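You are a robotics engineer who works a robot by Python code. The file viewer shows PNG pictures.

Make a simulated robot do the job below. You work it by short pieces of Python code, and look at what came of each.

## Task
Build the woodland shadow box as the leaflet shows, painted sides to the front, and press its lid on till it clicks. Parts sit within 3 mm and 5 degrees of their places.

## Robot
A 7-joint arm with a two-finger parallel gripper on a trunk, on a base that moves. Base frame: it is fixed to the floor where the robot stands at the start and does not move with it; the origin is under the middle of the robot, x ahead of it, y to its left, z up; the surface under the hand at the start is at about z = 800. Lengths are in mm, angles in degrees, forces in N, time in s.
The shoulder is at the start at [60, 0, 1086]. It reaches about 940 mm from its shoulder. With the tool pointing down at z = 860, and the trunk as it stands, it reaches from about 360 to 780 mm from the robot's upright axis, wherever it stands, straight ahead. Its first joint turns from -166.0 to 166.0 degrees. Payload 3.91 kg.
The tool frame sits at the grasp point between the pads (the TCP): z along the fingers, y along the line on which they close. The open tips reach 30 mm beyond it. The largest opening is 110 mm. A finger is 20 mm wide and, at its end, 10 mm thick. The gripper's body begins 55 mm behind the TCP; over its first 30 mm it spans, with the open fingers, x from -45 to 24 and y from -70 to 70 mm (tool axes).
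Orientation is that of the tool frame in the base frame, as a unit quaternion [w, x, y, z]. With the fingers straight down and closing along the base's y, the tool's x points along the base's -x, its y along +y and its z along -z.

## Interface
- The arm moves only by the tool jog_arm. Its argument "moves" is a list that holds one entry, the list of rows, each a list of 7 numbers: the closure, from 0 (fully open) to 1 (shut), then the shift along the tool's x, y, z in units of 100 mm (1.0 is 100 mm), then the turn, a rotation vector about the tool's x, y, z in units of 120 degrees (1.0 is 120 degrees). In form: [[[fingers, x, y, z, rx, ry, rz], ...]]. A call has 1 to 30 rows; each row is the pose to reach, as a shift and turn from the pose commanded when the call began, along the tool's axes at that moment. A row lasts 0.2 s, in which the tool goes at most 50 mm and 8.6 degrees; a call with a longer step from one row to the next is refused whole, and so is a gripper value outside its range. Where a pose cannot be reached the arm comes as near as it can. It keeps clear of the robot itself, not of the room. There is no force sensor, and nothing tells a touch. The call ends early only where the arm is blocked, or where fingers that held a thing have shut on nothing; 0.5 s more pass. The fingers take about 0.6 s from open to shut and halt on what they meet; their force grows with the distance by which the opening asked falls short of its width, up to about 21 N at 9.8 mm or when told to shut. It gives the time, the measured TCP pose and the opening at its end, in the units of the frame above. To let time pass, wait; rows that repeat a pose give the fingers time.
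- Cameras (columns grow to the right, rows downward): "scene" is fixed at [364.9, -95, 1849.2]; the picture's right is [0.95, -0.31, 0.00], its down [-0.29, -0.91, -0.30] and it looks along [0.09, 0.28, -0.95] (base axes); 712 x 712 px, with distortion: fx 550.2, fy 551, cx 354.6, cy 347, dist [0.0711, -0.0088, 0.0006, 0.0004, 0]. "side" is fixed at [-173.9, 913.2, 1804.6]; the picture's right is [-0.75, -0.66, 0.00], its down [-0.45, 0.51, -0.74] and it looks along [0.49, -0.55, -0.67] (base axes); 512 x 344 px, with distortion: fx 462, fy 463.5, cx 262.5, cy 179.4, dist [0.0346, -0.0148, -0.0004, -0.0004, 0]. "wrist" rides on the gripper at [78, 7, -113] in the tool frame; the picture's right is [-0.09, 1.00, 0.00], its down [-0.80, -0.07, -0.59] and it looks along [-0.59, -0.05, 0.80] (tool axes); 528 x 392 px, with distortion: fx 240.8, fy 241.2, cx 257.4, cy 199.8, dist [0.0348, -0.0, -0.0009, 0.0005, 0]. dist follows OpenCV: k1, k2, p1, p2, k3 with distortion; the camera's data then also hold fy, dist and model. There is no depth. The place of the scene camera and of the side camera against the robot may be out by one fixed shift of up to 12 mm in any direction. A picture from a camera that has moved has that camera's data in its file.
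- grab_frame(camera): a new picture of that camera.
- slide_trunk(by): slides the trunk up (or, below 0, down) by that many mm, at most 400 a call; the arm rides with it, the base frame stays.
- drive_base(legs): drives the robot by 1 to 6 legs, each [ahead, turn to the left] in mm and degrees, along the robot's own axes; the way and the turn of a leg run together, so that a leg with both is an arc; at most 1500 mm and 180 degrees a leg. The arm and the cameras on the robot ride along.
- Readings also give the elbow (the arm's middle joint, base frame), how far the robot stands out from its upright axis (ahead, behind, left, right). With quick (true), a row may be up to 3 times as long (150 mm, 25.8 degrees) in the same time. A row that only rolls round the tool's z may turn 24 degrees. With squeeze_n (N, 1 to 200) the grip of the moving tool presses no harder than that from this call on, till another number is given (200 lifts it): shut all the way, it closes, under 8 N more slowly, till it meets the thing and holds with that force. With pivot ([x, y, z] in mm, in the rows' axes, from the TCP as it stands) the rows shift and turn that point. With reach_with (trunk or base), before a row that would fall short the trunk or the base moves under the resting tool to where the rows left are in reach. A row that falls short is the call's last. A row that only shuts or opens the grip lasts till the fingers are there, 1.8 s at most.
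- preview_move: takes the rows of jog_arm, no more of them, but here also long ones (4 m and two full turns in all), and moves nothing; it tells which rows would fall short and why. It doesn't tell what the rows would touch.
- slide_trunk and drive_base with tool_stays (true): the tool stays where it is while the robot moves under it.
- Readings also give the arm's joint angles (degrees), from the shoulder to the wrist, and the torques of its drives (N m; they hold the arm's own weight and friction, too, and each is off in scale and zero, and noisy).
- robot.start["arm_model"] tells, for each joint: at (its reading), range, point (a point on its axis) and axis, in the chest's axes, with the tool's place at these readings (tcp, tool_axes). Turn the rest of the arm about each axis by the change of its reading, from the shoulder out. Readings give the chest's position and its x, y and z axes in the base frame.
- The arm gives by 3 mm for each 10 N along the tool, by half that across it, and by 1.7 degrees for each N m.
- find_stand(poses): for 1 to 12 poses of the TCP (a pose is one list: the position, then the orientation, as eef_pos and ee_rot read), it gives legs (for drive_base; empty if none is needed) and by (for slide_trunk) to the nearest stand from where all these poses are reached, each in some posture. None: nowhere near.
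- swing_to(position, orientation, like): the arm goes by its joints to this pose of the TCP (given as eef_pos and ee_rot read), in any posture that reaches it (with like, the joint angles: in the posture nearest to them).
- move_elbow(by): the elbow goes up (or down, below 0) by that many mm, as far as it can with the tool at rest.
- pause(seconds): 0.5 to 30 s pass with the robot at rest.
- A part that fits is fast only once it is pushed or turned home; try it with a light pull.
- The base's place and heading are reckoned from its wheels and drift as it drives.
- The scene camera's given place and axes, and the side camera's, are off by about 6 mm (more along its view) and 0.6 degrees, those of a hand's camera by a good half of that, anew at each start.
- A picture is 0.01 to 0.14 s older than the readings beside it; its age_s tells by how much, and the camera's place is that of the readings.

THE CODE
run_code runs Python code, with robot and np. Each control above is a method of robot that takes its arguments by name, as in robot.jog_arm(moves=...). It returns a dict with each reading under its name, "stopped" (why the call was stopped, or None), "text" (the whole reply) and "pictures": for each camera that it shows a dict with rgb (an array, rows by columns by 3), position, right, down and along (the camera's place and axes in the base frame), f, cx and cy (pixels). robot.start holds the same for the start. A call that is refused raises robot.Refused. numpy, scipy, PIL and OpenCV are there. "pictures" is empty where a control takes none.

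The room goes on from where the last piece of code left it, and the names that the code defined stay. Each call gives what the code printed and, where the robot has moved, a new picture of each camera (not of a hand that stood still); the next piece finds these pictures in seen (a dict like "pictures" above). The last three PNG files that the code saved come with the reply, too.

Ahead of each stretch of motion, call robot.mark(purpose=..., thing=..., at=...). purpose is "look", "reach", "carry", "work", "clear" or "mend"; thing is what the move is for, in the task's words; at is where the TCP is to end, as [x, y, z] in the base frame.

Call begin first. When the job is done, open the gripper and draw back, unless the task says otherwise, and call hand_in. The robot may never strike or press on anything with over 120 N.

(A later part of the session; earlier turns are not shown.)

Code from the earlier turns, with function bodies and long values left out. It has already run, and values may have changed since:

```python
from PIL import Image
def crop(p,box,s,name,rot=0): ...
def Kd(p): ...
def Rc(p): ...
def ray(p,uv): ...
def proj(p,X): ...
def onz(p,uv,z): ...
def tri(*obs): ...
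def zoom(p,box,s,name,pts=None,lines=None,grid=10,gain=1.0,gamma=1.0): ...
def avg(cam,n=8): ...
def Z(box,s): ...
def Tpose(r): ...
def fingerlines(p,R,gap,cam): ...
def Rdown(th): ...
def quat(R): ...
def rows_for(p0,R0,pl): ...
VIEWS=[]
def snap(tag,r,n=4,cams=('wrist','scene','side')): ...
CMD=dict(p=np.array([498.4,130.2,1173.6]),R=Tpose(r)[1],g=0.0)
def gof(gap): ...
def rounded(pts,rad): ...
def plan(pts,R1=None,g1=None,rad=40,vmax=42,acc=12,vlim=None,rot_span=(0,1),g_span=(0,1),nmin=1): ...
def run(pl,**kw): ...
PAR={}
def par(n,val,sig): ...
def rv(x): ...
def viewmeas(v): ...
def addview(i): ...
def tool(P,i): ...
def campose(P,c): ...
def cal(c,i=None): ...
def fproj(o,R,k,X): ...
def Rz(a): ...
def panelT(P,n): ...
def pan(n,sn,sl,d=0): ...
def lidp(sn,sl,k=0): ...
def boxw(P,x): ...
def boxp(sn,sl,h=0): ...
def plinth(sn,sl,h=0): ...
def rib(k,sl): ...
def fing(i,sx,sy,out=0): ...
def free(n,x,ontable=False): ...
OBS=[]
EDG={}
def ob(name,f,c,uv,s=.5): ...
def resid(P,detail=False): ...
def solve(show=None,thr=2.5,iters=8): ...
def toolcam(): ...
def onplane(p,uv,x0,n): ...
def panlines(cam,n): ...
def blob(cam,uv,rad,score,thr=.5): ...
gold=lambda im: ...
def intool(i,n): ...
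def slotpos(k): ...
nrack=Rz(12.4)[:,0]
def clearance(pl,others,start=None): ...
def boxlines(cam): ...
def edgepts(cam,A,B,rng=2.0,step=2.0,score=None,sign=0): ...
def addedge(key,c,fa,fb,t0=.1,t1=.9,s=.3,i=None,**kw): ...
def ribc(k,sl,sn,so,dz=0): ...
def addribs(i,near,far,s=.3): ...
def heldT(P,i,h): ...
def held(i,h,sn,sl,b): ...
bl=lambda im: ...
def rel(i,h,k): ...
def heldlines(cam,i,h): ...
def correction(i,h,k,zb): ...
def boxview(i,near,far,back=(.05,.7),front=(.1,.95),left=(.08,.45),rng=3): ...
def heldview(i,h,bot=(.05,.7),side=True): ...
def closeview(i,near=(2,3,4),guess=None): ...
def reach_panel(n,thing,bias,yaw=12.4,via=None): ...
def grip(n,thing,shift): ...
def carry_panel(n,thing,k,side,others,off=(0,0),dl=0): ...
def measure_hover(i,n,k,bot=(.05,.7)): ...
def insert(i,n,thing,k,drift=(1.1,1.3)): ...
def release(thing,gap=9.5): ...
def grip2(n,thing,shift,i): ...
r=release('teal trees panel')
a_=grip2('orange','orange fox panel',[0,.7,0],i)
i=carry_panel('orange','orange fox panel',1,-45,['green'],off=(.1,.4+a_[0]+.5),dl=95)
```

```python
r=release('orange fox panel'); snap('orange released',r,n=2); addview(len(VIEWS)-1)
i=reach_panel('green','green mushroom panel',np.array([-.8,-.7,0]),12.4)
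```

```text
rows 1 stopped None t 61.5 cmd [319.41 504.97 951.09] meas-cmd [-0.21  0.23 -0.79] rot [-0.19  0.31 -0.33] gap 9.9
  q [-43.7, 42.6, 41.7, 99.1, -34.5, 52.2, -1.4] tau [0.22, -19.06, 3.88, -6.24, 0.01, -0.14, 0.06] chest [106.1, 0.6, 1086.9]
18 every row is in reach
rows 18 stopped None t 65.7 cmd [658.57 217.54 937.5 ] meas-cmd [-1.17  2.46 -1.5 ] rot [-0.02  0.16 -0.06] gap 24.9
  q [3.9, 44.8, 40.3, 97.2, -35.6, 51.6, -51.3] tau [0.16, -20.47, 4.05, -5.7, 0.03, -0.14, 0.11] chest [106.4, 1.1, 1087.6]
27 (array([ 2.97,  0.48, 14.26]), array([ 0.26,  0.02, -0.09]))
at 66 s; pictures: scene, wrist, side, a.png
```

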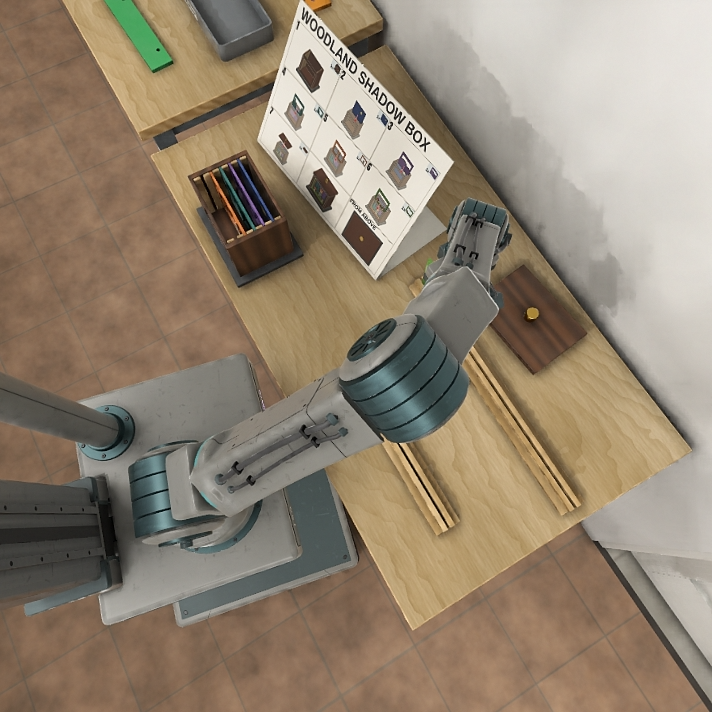

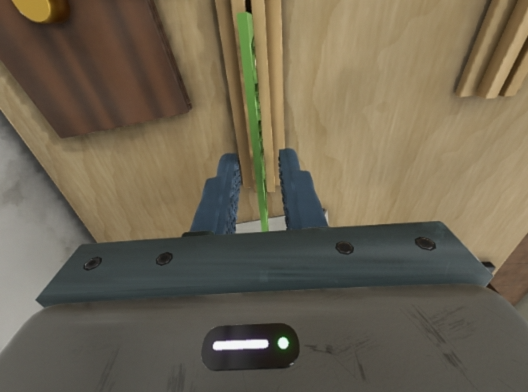

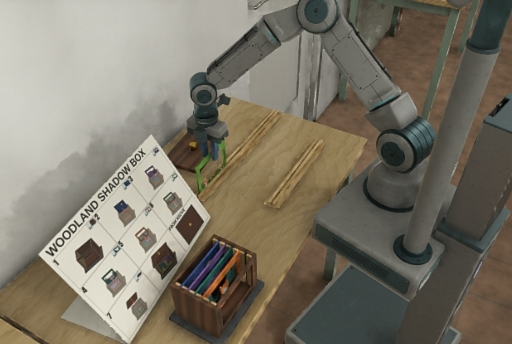

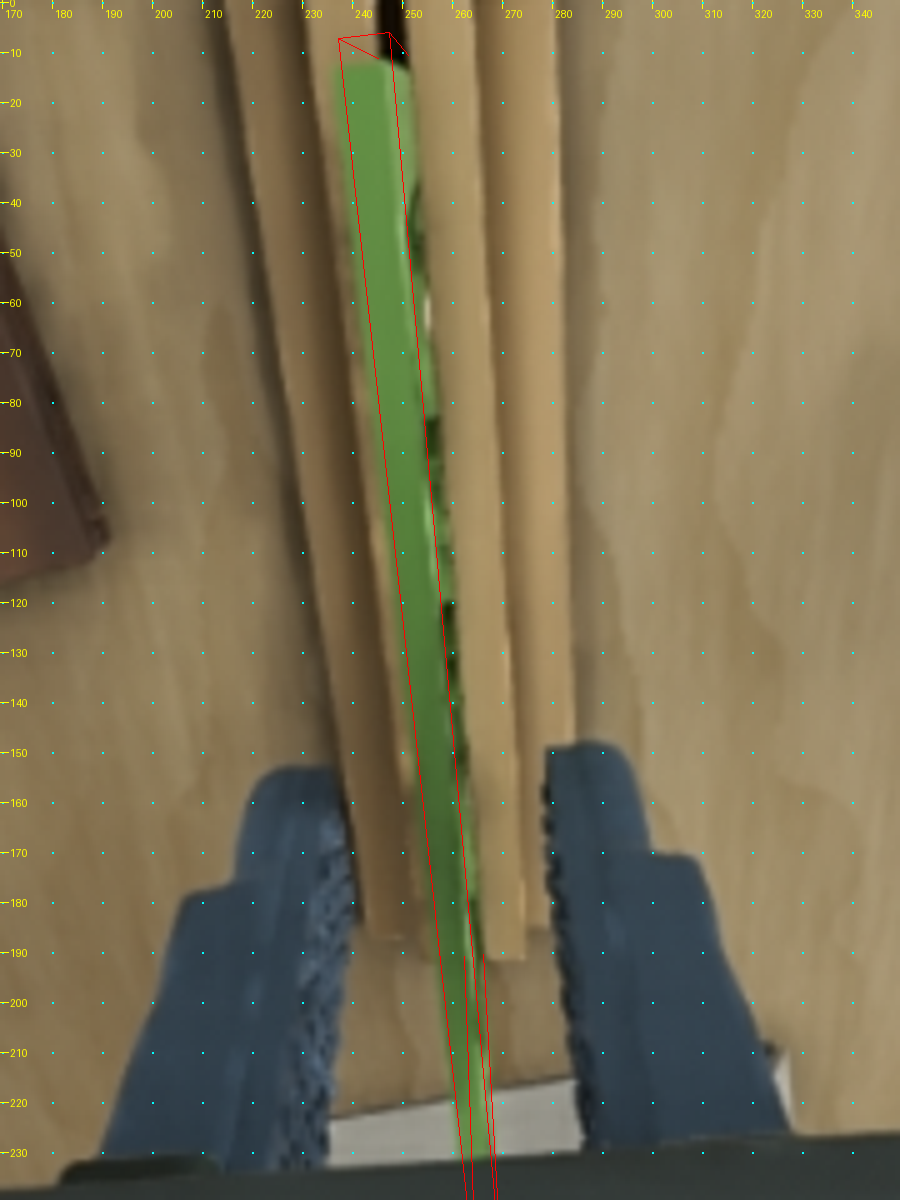

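```python
IG=i
a_=grip2('green','green mushroom panel',[0,.1,0],i)
par('hgreen',[1.4,-.08,a_[2],0,0,0],[1.5,.1,.5,.15,.3,.2])
i=carry_panel('green','green mushroom panel',0,-75,[],off=(.2,.5+1.4+.5),dl=15)
measure_hover(i,'green',0)
```

```text
rows 1 stopped None t 66.2 cmd [658.47 217.51 937.5 ] meas-cmd [-1.07  2.59 -1.5 ] rot [-0.02  0.16 -0.06] gap 2.9
  q [3.9, 44.8, 40.3, 97.2, -35.6, 51.6, -51.3] tau [-0.27, -20.22, 3.79, -6.04, 0.0, -0.1, 0.12] chest [106.5, 1.2, 1087.6]
in tool [ 2.98  0.51 14.26]
20 {'box': 7.9} every row is in reach
rows 20 stopped None t 70.6 cmd [ 300.55  501.39 1075.  ] meas-cmd [-0.15 -0.29 -0.5 ] rot [-0.12  0.4   0.09] gap 2.9
  q [-38.9, 33.6, 51.7, 94.1, -28.0, 66.4, -3.8] tau [-0.25, -17.32, 3.52, -7.12, -0.05, -0.23, 0.12] chest [106.4, 1.4, 1087.1]
rms 0.554716323210117
v29 [-0.24 -0.51 -0.12 -0.01  0.   -0.02] +- [0.28 0.27 0.32 0.08 0.08 0.06]
no edge ('ribs', 3, 1, -1)
rms 0.5547670462399866
box [337.02 508.17 936.05  11.44] +- [0.22 0.34 0.77 0.07]
hgreen [ 1.44 -0.06 14.28 -0.06 -0.05  0.02] +- [0.31 0.08 0.44 0.09 0.26 0.11]
v29 [-0.28 -0.54  0.06 -0.02  0.01 -0.06] +- [0.28 0.27 0.32 0.08 0.08 0.06]
  end -1 bottom [ -0.86 -76.31   8.71]
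  end -1 top    [  0.05 -76.43 124.76]
  end 1 bottom [-0.26 74.05  8.85]
  end 1 top    [  0.66  73.93 124.9 ]
at 71 s; pictures: scene, wrist, side, a.png, b.png
```

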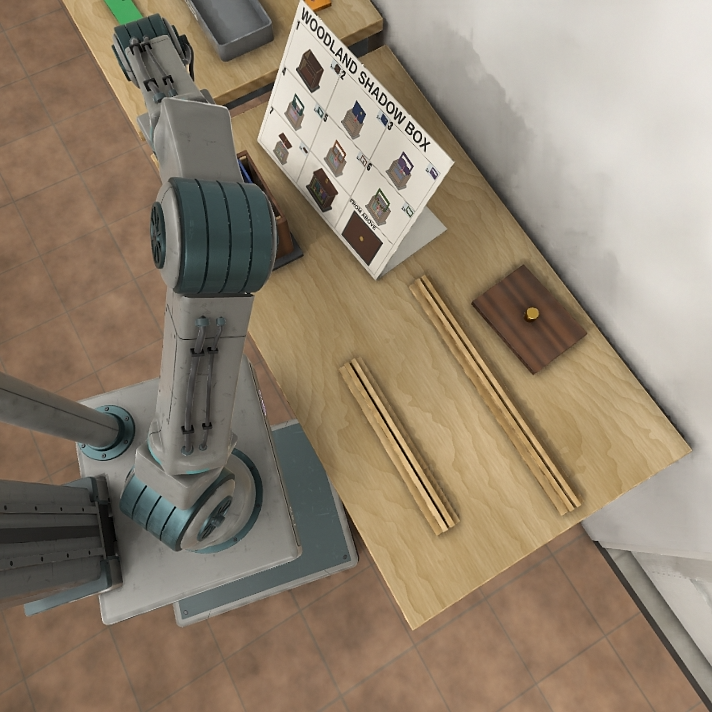

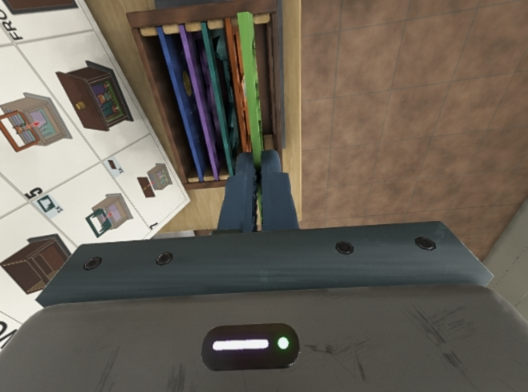

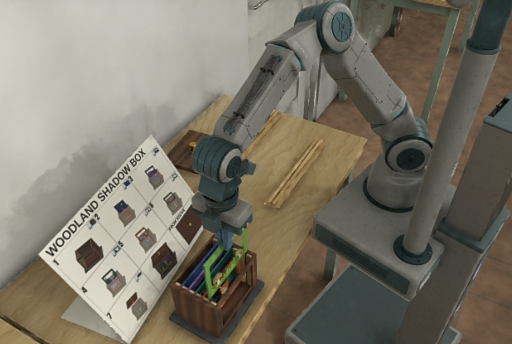

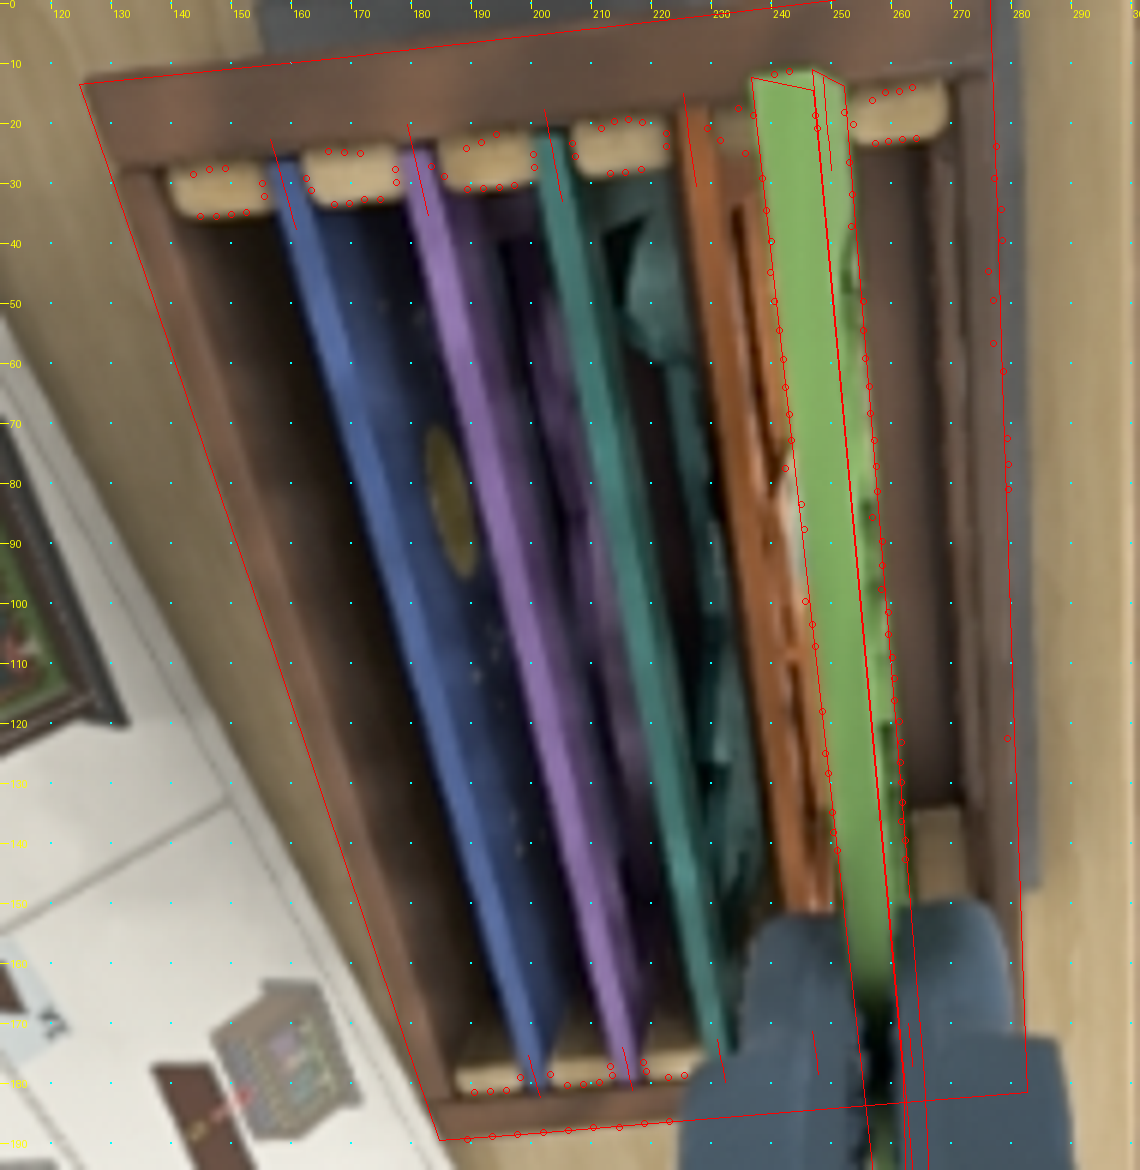

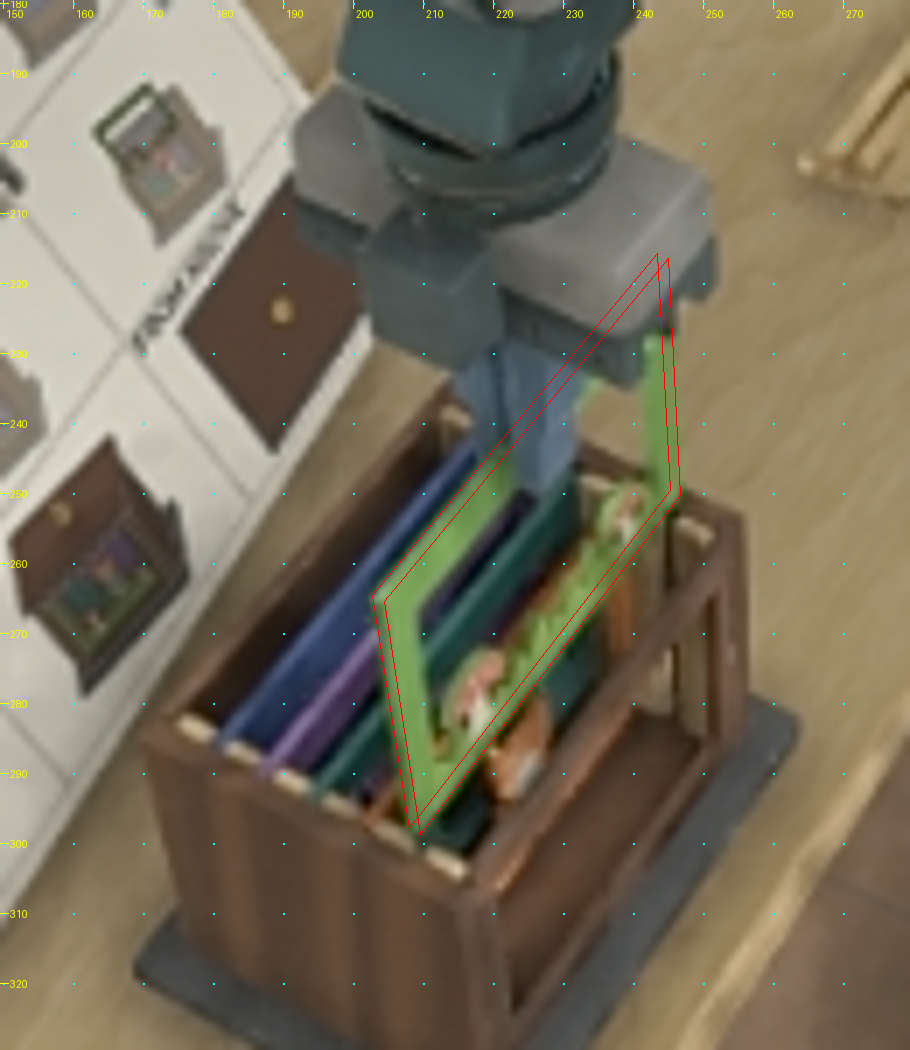

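```python
EDG.pop(('boxfront',29,None),None); solve(['box','v29'],iters=4); rel(29,'hgreen',0)
j=insert(29,'green','green mushroom panel',0,drift=(0.0,.9))
```

```text
rms 0.5523034650135975
box [337.02 508.17 936.08  11.44] +- [0.22 0.34 0.78 0.07]
v29 [-0.31 -0.54  0.13 -0.03  0.01 -0.05] +- [0.28 0.27 0.34 0.09 0.08 0.06]
  end -1 bottom [ -0.9  -76.3    8.74]
  end -1 top    [  0.03 -76.43 124.78]
  end 1 bottom [-0.31 74.06  8.89]
  end 1 top    [  0.62  73.94 124.93]
corr [ 0.37  1.22 -6.32] 0.22383480236701633
rows 4 stopped None t 71.9 cmd [ 300.99  502.73 1059.68] meas-cmd [ 0.61 -0.63 -0.98] rot [-0.12  0.4  -0.05] gap 2.9
  q [-39.4, 34.8, 50.7, 95.0, -29.0, 64.5, -3.3] tau [0.43, -17.22, 3.4, -7.45, -0.03, -0.11, 0.15] chest [106.3, 1.3, 1087.1]
dtau [ 0.68  0.1  -0.12 -0.33  0.02  0.12  0.03] dz -1.4691922997135407
rows 9 stopped None t 73.9 cmd [300.81 503.61 949.18] meas-cmd [-1.41 -1.11  0.52] rot [-0.19  0.31 -0.05] gap 2.9
  q [-44.1, 42.7, 43.6, 100.5, -36.2, 52.0, 2.0] tau [0.6, -17.86, 3.03, -5.32, -0.11, -0.55, 0.16] chest [106.3, 1.2, 1087.2]
  end -1 bottom [  -0.38  -75.35 -116.12]
  end -1 top    [  0.42 -75.2   -0.07]
  end 1 bottom [  -0.26   75.02 -116.3 ]
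  end 1 top    [ 0.55 75.16 -0.26]
at 74 s; pictures: scene, wrist, side, a.png, b.png
```

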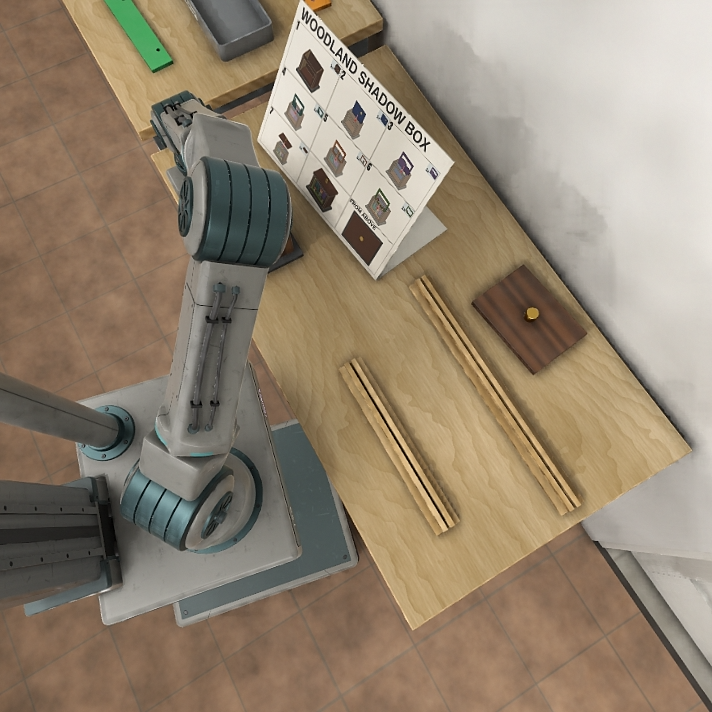

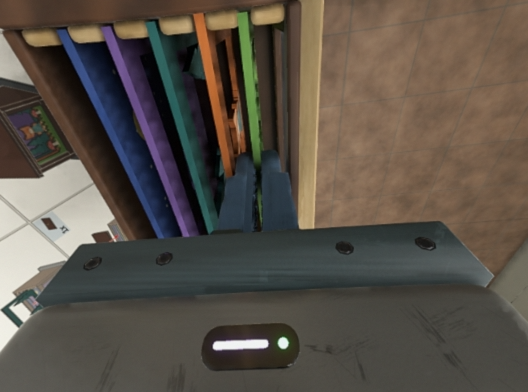

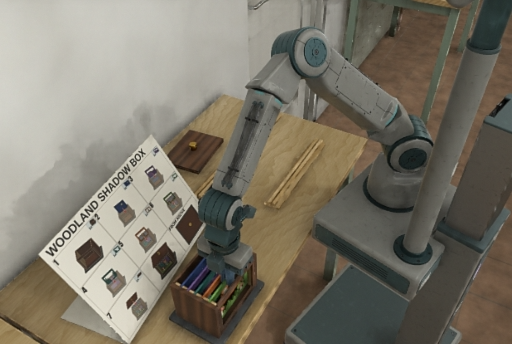

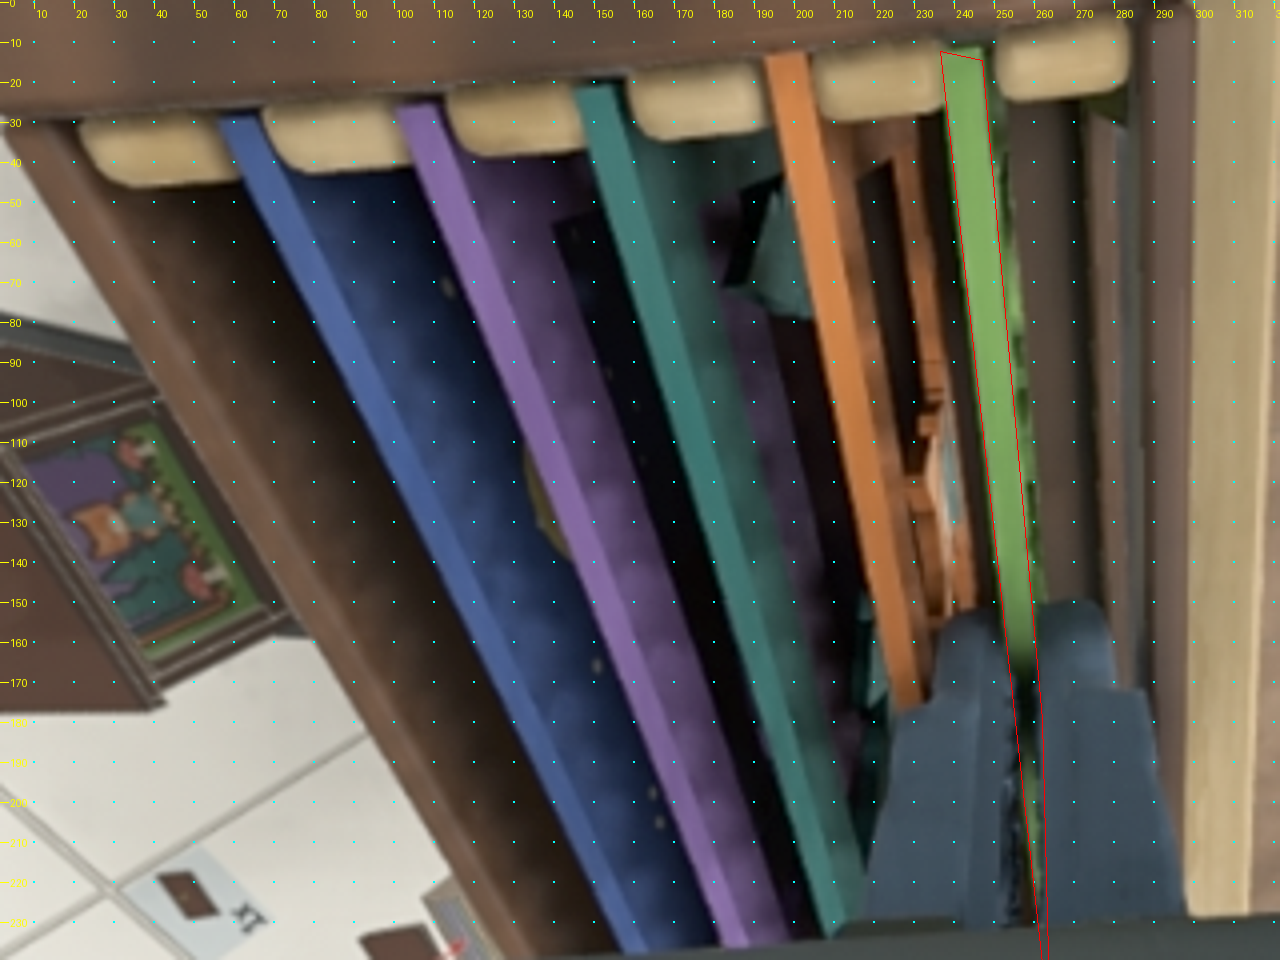

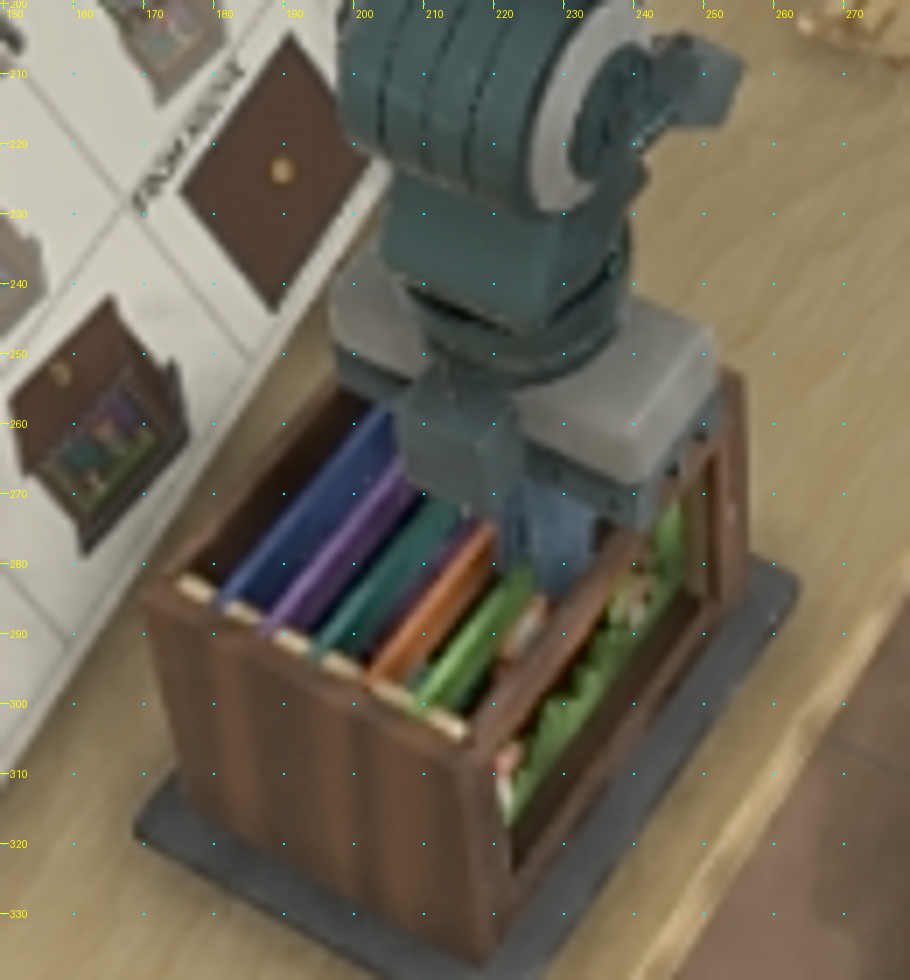

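```python
def lidlines(cam,f=None):
    f=f or (lambda sn,sl,k=0:lidp(sn,sl,k)(PAR))
    C=[f(*x) for x in [(1,1),(1,-1),(-1,-1),(-1,1),(1,1)]]
    L=[np.concatenate([np.linspace(C[i],C[i+1],10) for i in range(4)])]
    t=np.linspace(0,2*np.pi,30)
    for k in (0,1): L.append(np.array([f(22*np.cos(x)/PAR['ldim'][0],22*np.sin(x)/PAR['ldim'][1],k) for x in t]))
    return [proj(cam,l) for l in L]
for it in range(2):
    pp={}
    for c_,iv,L in [(2,None,[((1,-1),(1,1),.05,.95),((1,1),(-1,1),.05,.4)]),(3,None,[((1,-1),(1,1),.05,.75)]),(27,None,[((1,1),(1,-1),.03,.4),((1,1),(-1,1),.05,.95)]),(1,None,[((1,1),(-1,1),.05,.8),((-1,-1),(1,-1),.1,.7),((1,1),(1,-1),.05,.35)]),
                    ('sc',29,[((1,-1),(1,1),.05,.95),((1,1),(-1,1),.05,.95)]),('sd',29,[((1,-1),(1,1),.05,.7),((1,-1),(-1,-1),.05,.95)])]:
        for A_,B_,t0,t1 in L: pp.setdefault(c_,[]).extend(addedge(('lid',A_,B_),c_,lidp(*A_),lidp(*B_),t0,t1,i=iv,rng=3))
    for c_,iv,rad in [(1,None,10),(2,None,15),(3,None,18),('sc',29,11)]:
        cw=cal(c_,iv); uv=proj(cw,lidp(0,0,1)(PAR))[0]; k=blob(cw,uv,rad,gold,.6); print(c_,k-uv)
        OBS[:]=[o for o in OBS if not(o[0]=='knob' and o[2]==c_)]; ob('knob',lidp(0,0,1),c_,k,.3)
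    solve(['lid','ldim','tz','wm','box','bdim'],iters=4)
cw=cal(27); zoom(cw,(0,0,220,160),6,'a.png',lines=lidlines(cw),gamma=.7)
cw=cal(3); zoom(cw,(20,85,240,250),6,'b.png',lines=lidlines(cw),gamma=.7)
cw=cal('sd',29); zoom(cw,(160,120,235,182),14,'c.png',gamma=.7)
```

```text
1 [ 0.07 -0.06]
2 [-0.22 -0.08]
3 [-0.14  0.07]
sc [-0.1   0.26]
rms 0.5613132840703585
lid [815.7  157.17 813.4   18.99  -0.     0.01] +- [0.56 0.52 1.18 0.13 0.05 0.05]
ldim [135.27 184.12  22.57] +- [0.7  0.52 0.53]
tz [802.09] +- [1.41]
wm [-3.62 -0.94  3.97 -0.02 -0.26  0.13] +- [0.36 0.23 0.73 0.07 0.07 0.06]
box [337.01 508.2  936.04  11.45] +- [0.22 0.33 0.76 0.07]
bdim [121.53 170.31 123.54  19.05  72.68   1.43  13.91  10.23] +- [0.26 0.38 0.78 0.04 0.14 0.28 0.29 1.24]
1 [ 0.01 -0.04]
2 [-0.34 -0.19]
3 [-0.16 -0.08]
sc [0.04 0.23]
rms 0.5669043257616425
lid [815.71 157.36 813.39  18.91  -0.     0.01] +- [0.56 0.52 1.18 0.13 0.05 0.05]
ldim [135.24 184.3   22.51] +- [0.7  0.52 0.53]
tz [802.21] +- [1.41]
wm [-3.59 -0.94  3.96 -0.02 -0.27  0.13] +- [0.36 0.23 0.73 0.07 0.07 0.06]
box [337.   508.2  936.09  11.46] +- [0.22 0.33 0.76 0.07]
bdim [121.51 170.3  123.49  19.04  72.67   1.43  13.91  10.2 ] +- [0.26 0.38 0.78 0.04 0.14 0.28 0.29 1.24]
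at 74 s; pictures: a.png, b.png, c.png
```

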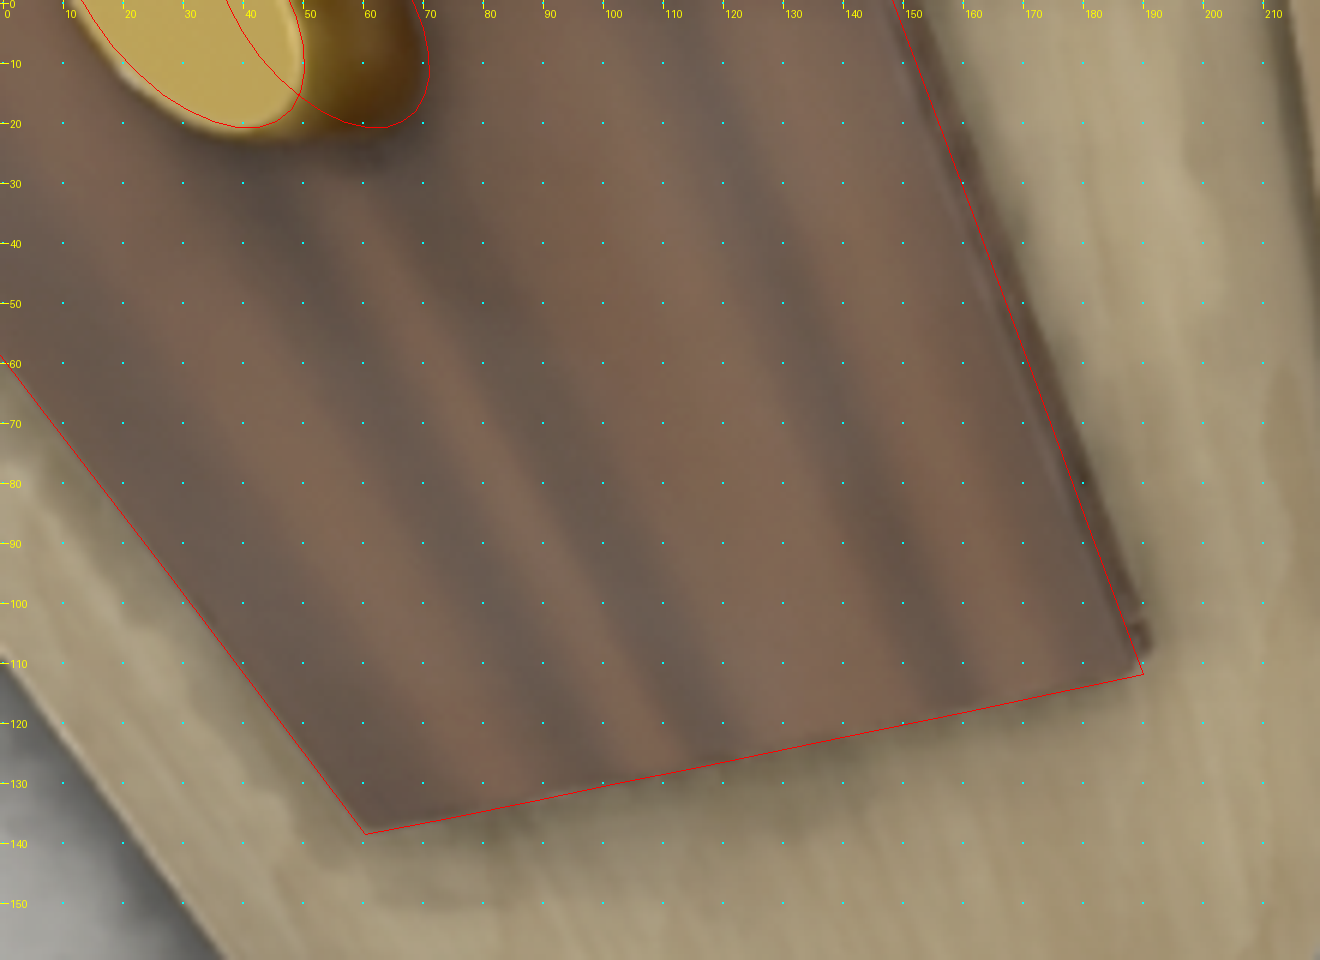

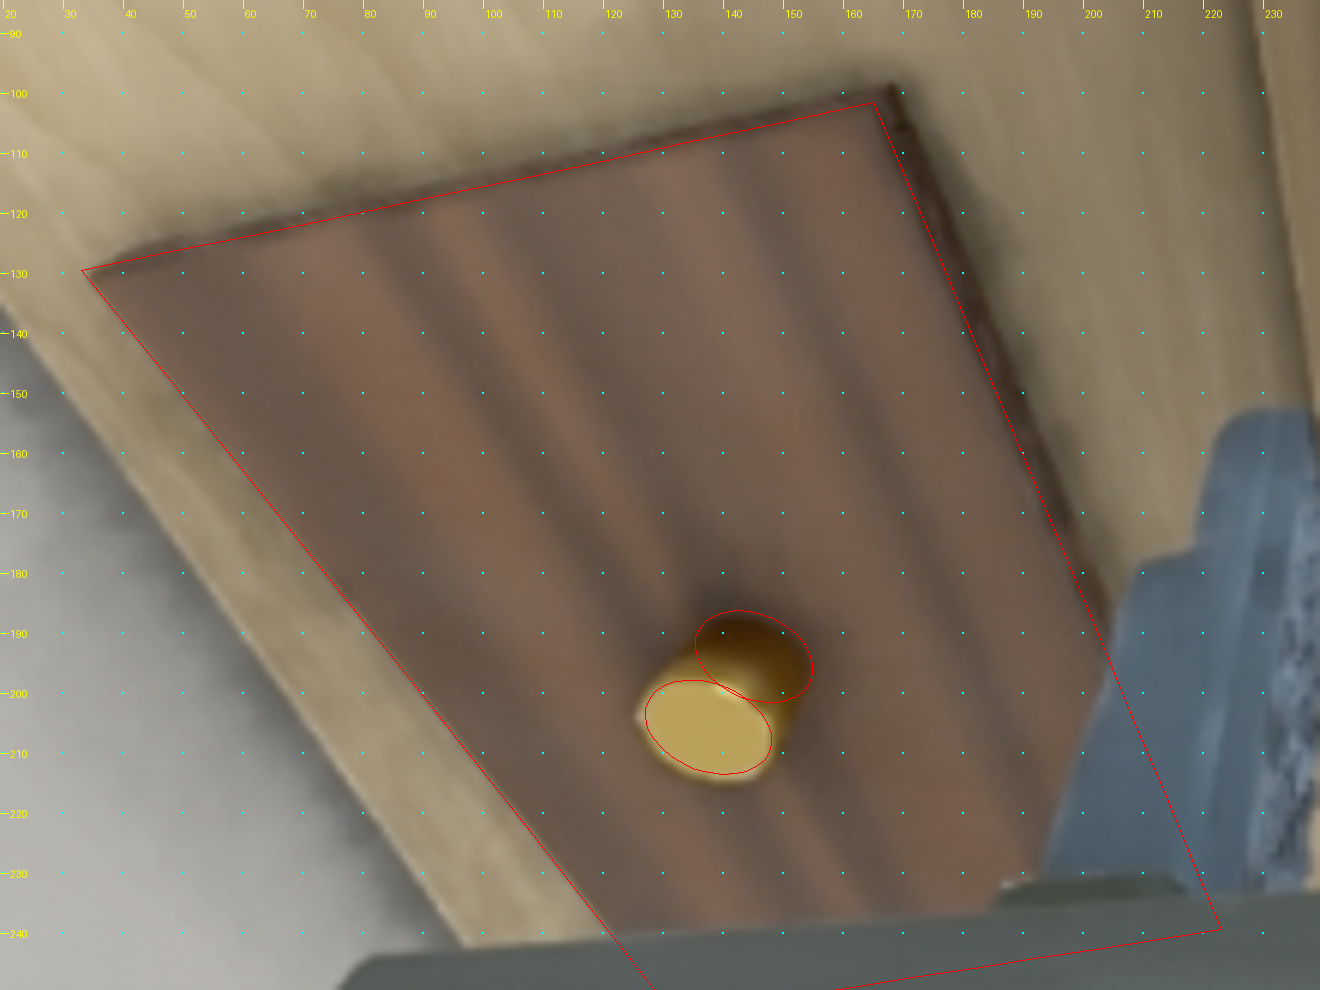

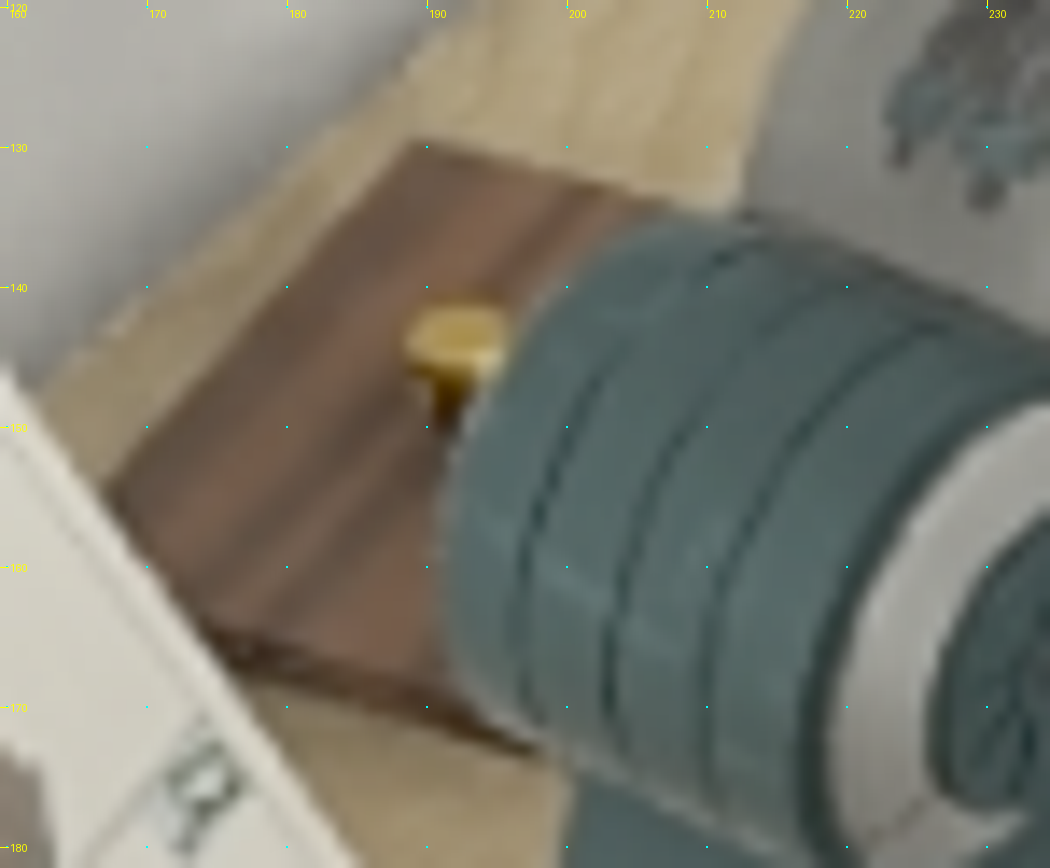

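```python
for key in [k for k in EDG if k[1]=='sd' and k[2]==29 and k[0][0]=='lid']: EDG.pop(key)
for A_,B_,t0,t1 in [((1,-1),(1,1),.05,.7),((1,-1),(-1,-1),.05,.95)]: addedge(('lid',A_,B_),'sd',lidp(*A_),lidp(*B_),t0,t1,i=31,rng=2)
solve(['lid','ldim'],iters=4)
G=np.r_[PAR['lid'][:2],845.5]-np.array([-.6,0,-.4]); c0=CMD['p'].copy()
g_keep=CMD['g']; CMD['g']=gof(9.5)
pl=plan([c0+[-.3,-.3,64],[640,235,1008],G+[0,0,85],G],Rdown(180+PAR['lid'][3]),gof(46),rad=[(32,70),110,(70,50)],g_span=(.12,.5),rot_span=(.15,.8),vlim=lambda s,p:16 if (s<22 or np.linalg.norm(p-G)<35) else 99,acc=10)
CMD['g']=g_keep
tx=robot.preview_move(moves=rows_for(CMD['p'],CMD['R'],pl))['text']; print(len(pl),tx)
assert 'every row' in tx
r=release('green mushroom panel'); snap('green released',r,n=2); addview(len(VIEWS)-1)
robot.mark(purpose='reach',thing='lid',at=G.tolist())
r=run(pl); snap('at lid',r); i=len(VIEWS)-1; addview(i); print(i)
cw=cal(i); zoom(cw,(60,0,440,250),3.4,'a.png',lines=lidlines(cw),gamma=.7,grid=20)
zoom(cw,(200,130,320,230),9,'b.png',lines=lidlines(cw),gamma=.7)
```

```text
rms 0.5645064180333759
lid [815.75 157.4  813.29  18.91  -0.     0.01] +- [0.56 0.52 1.18 0.13 0.05 0.05]
ldim [135.29 184.32  22.55] +- [0.7  0.52 0.53]
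23 every row is in reach
rows 1 stopped None t 74.5 cmd [300.81 503.61 949.18] meas-cmd [-2.01 -1.91 -1.58] rot [-0.19  0.31 -0.05] gap 9.9
  q [-44.1, 42.7, 43.5, 100.8, -36.2, 51.8, 2.1] tau [-0.24, -19.31, 3.57, -5.61, -0.04, -0.23, 0.11] chest [107.5, 2.2, 1086.5]
rows 23 stopped None t 79.6 cmd [816.35 157.4  845.9 ] meas-cmd [-1.05 -1.3   0.2 ] rot [-0.16 -0.03 -0.1 ] gap 44.9
  q [4.4, 69.9, 39.2, 60.7, -42.4, 62.2, -74.4] tau [-0.26, -26.75, 3.93, -5.78, -0.03, -0.17, 0.09] chest [107.5, 1.9, 1086.7]
33
at 80 s; pictures: scene, wrist, side, a.png, b.png
```

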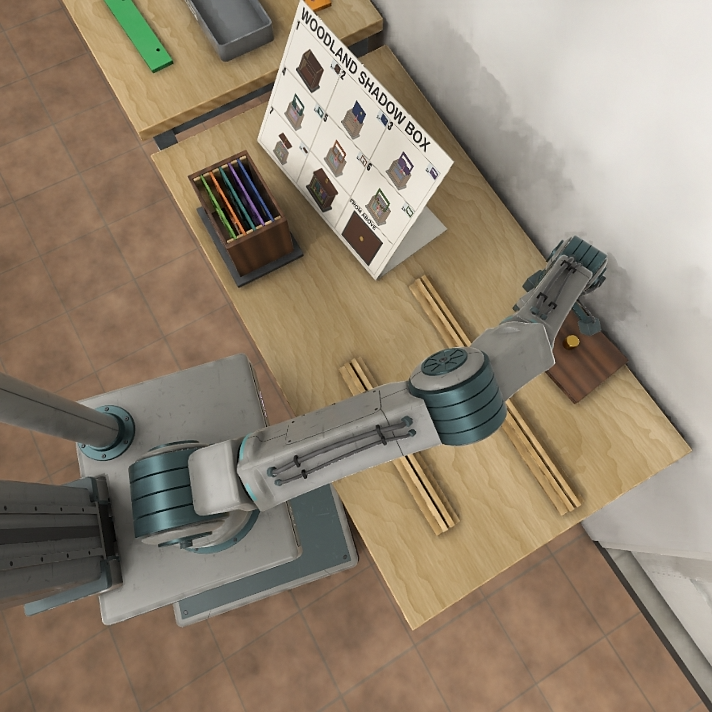

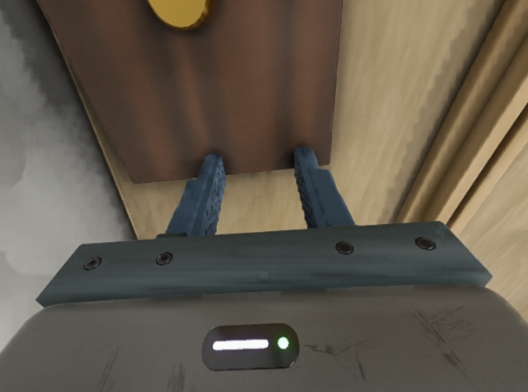

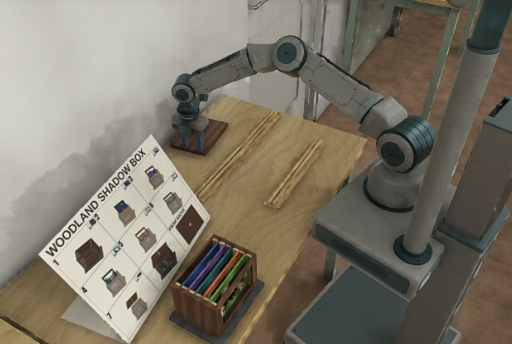

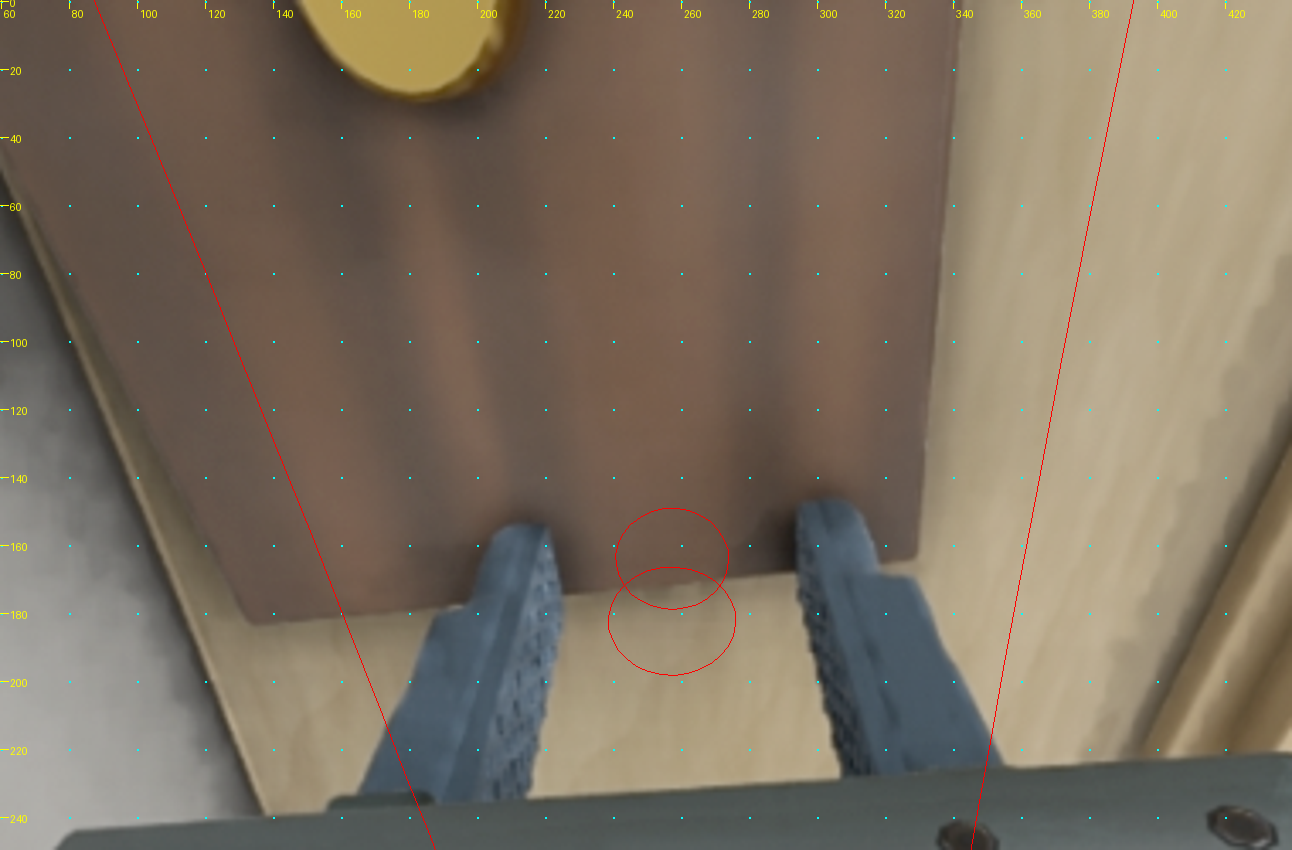

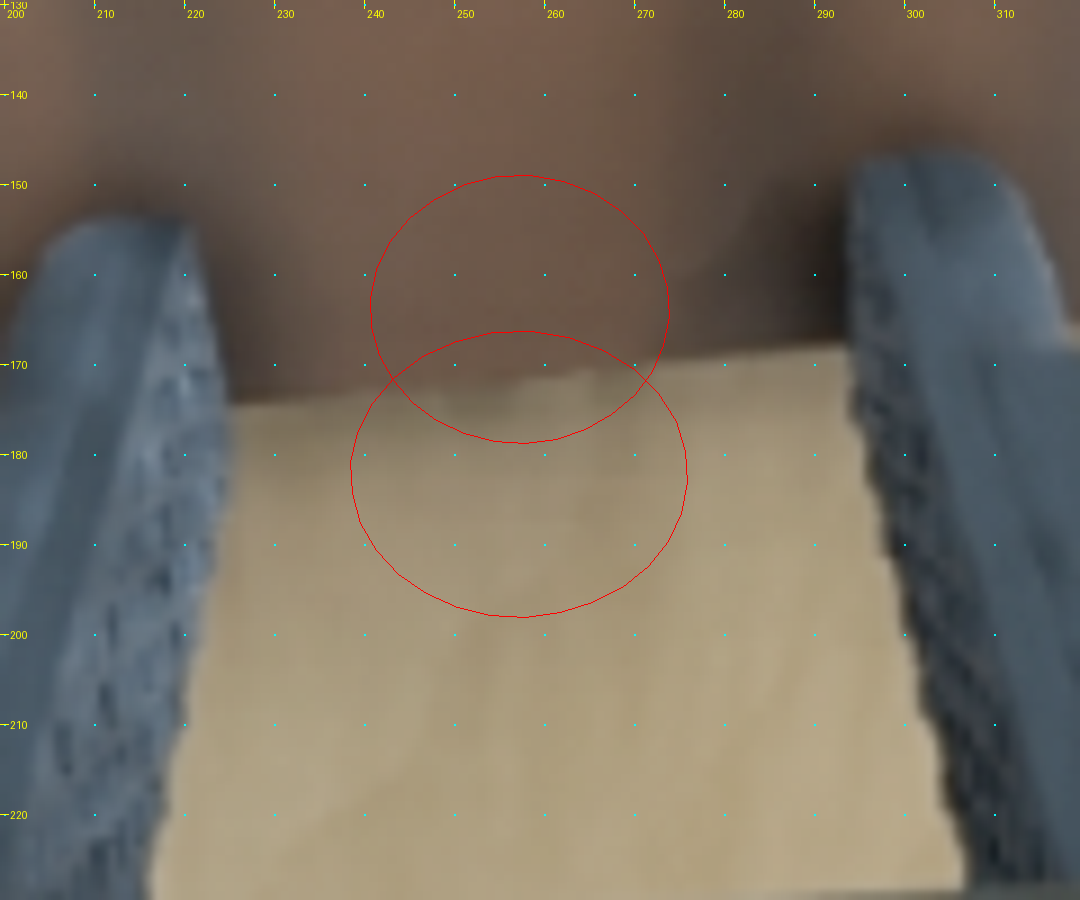

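```python
ims=[np.array(Image.fromarray(VIEWS[k]['scene']['rgb']).crop((440,220,660,440)).resize((440,440),Image.BICUBIC)) for k in (31,32,33)]
Image.fromarray(np.hstack(ims)).save('a.png')
d=np.abs(VIEWS[33]['scene']['rgb'].astype(int)-VIEWS[21]['scene']['rgb']).sum(2); Image.fromarray(np.clip(d*3,0,255).astype(np.uint8)).resize((1068,1068)).save('b.png')
z=Z((60,0),3.4); cw=cal(33)
c1,c2=onz(cw,z(252,627),813.3),onz(cw,z(918,558),813.3); print(c1,c2,np.linalg.norm(c1-c2),np.degrees(np.arctan2(*(c1-c2)[[1,0]])))
k=blob(cal('sc',33),(572,341),11,gold,.6); kk=onz(cal('sc',33),k,835.8); print(k,kk)
par('lid2',[kk[0],kk[1],19],[10,10,5])
def lid2p(sn,sl,k=0): return lambda P:np.r_[P['lid2'][:2],P['lid'][2]]+Rz(P['lid2'][2])@(np.array([sn/2,sl/2,k])*P['ldim'])
ob('knob2',lid2p(0,0,1),'sc',k,.3); ob('l2',lid2p(1,1),33,z(252,627),1);ob('l2',lid2p(-1,1),33,z(918,558),1)
solve(['lid2'],iters=4)
for c_,iv,L in [(33,None,[((1,1),(1,-1),.02,.2),((-1,1),(-1,-1),.02,.45),((1,1),(-1,1),.03,.28)]),('sc',33,[((1,-1),(-1,-1),.05,.95)]),('sd',33,[((1,-1),(-1,-1),.55,.95)])]:
    for A_,B_,t0,t1 in L: addedge(('lid2',A_,B_),c_,lid2p(*A_),lid2p(*B_),t0,t1,i=iv,rng=2.5)
addedge('lid2far',33,lid2p(1,1),lid2p(-1,1),.5,.78)
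solve(['lid2','lid','ldim','v33','wm'],iters=4)
p,R=tool(PAR,33); print('knob in tool',R.T@(lid2p(0,0)(PAR)-p))
cw=cal(33); zoom(cw,(0,0,400,250),3.2,'c.png',lines=lidlines(cw,lambda sn,sl,k=0:lid2p(sn,sl,k)(PAR)),gamma=.7,grid=20)
for uv in [(20,0),(58,43),(137,238)]: X=onz(cw,uv,802); print('edge',X,(X-kk)@nrack)
```

```text
[895.64 192.54 813.3 ] [769.66 145.68 813.3 ] 134.4067458775249 20.401233255926314
[572.44 340.52] [865.33  82.52 835.8 ]
rms 0.5630584055295664
lid2 [865.14  82.74  20.5 ] +- [0.7  0.66 0.38]
rms 0.5620739942499541
lid2 [864.81  82.56  20.18] +- [0.49 0.53 0.17]
lid [815.62 157.49 813.4   18.89  -0.01   0.  ] +- [0.45 0.48 1.04 0.13 0.05 0.05]
ldim [134.93 184.46  22.47] +- [0.62 0.47 0.51]
v33 [ 0.24 -0.22  0.08 -0.01 -0.01  0.01] +- [0.44 0.42 0.42 0.1  0.1  0.1 ]
wm [-3.57 -1.    3.93 -0.04 -0.27  0.11] +- [0.36 0.22 0.72 0.06 0.07 0.06]
knob in tool [ 84.77 -23.16  32.62]
edge [944.88 105.43 802.  ] 82.61468082539676
edge [932.43 119.24 802.  ] 73.41808291870119
edge [901.37 259.97 802.  ] 73.2984431134669
at 80 s; pictures: a.png, b.png, c.png
```

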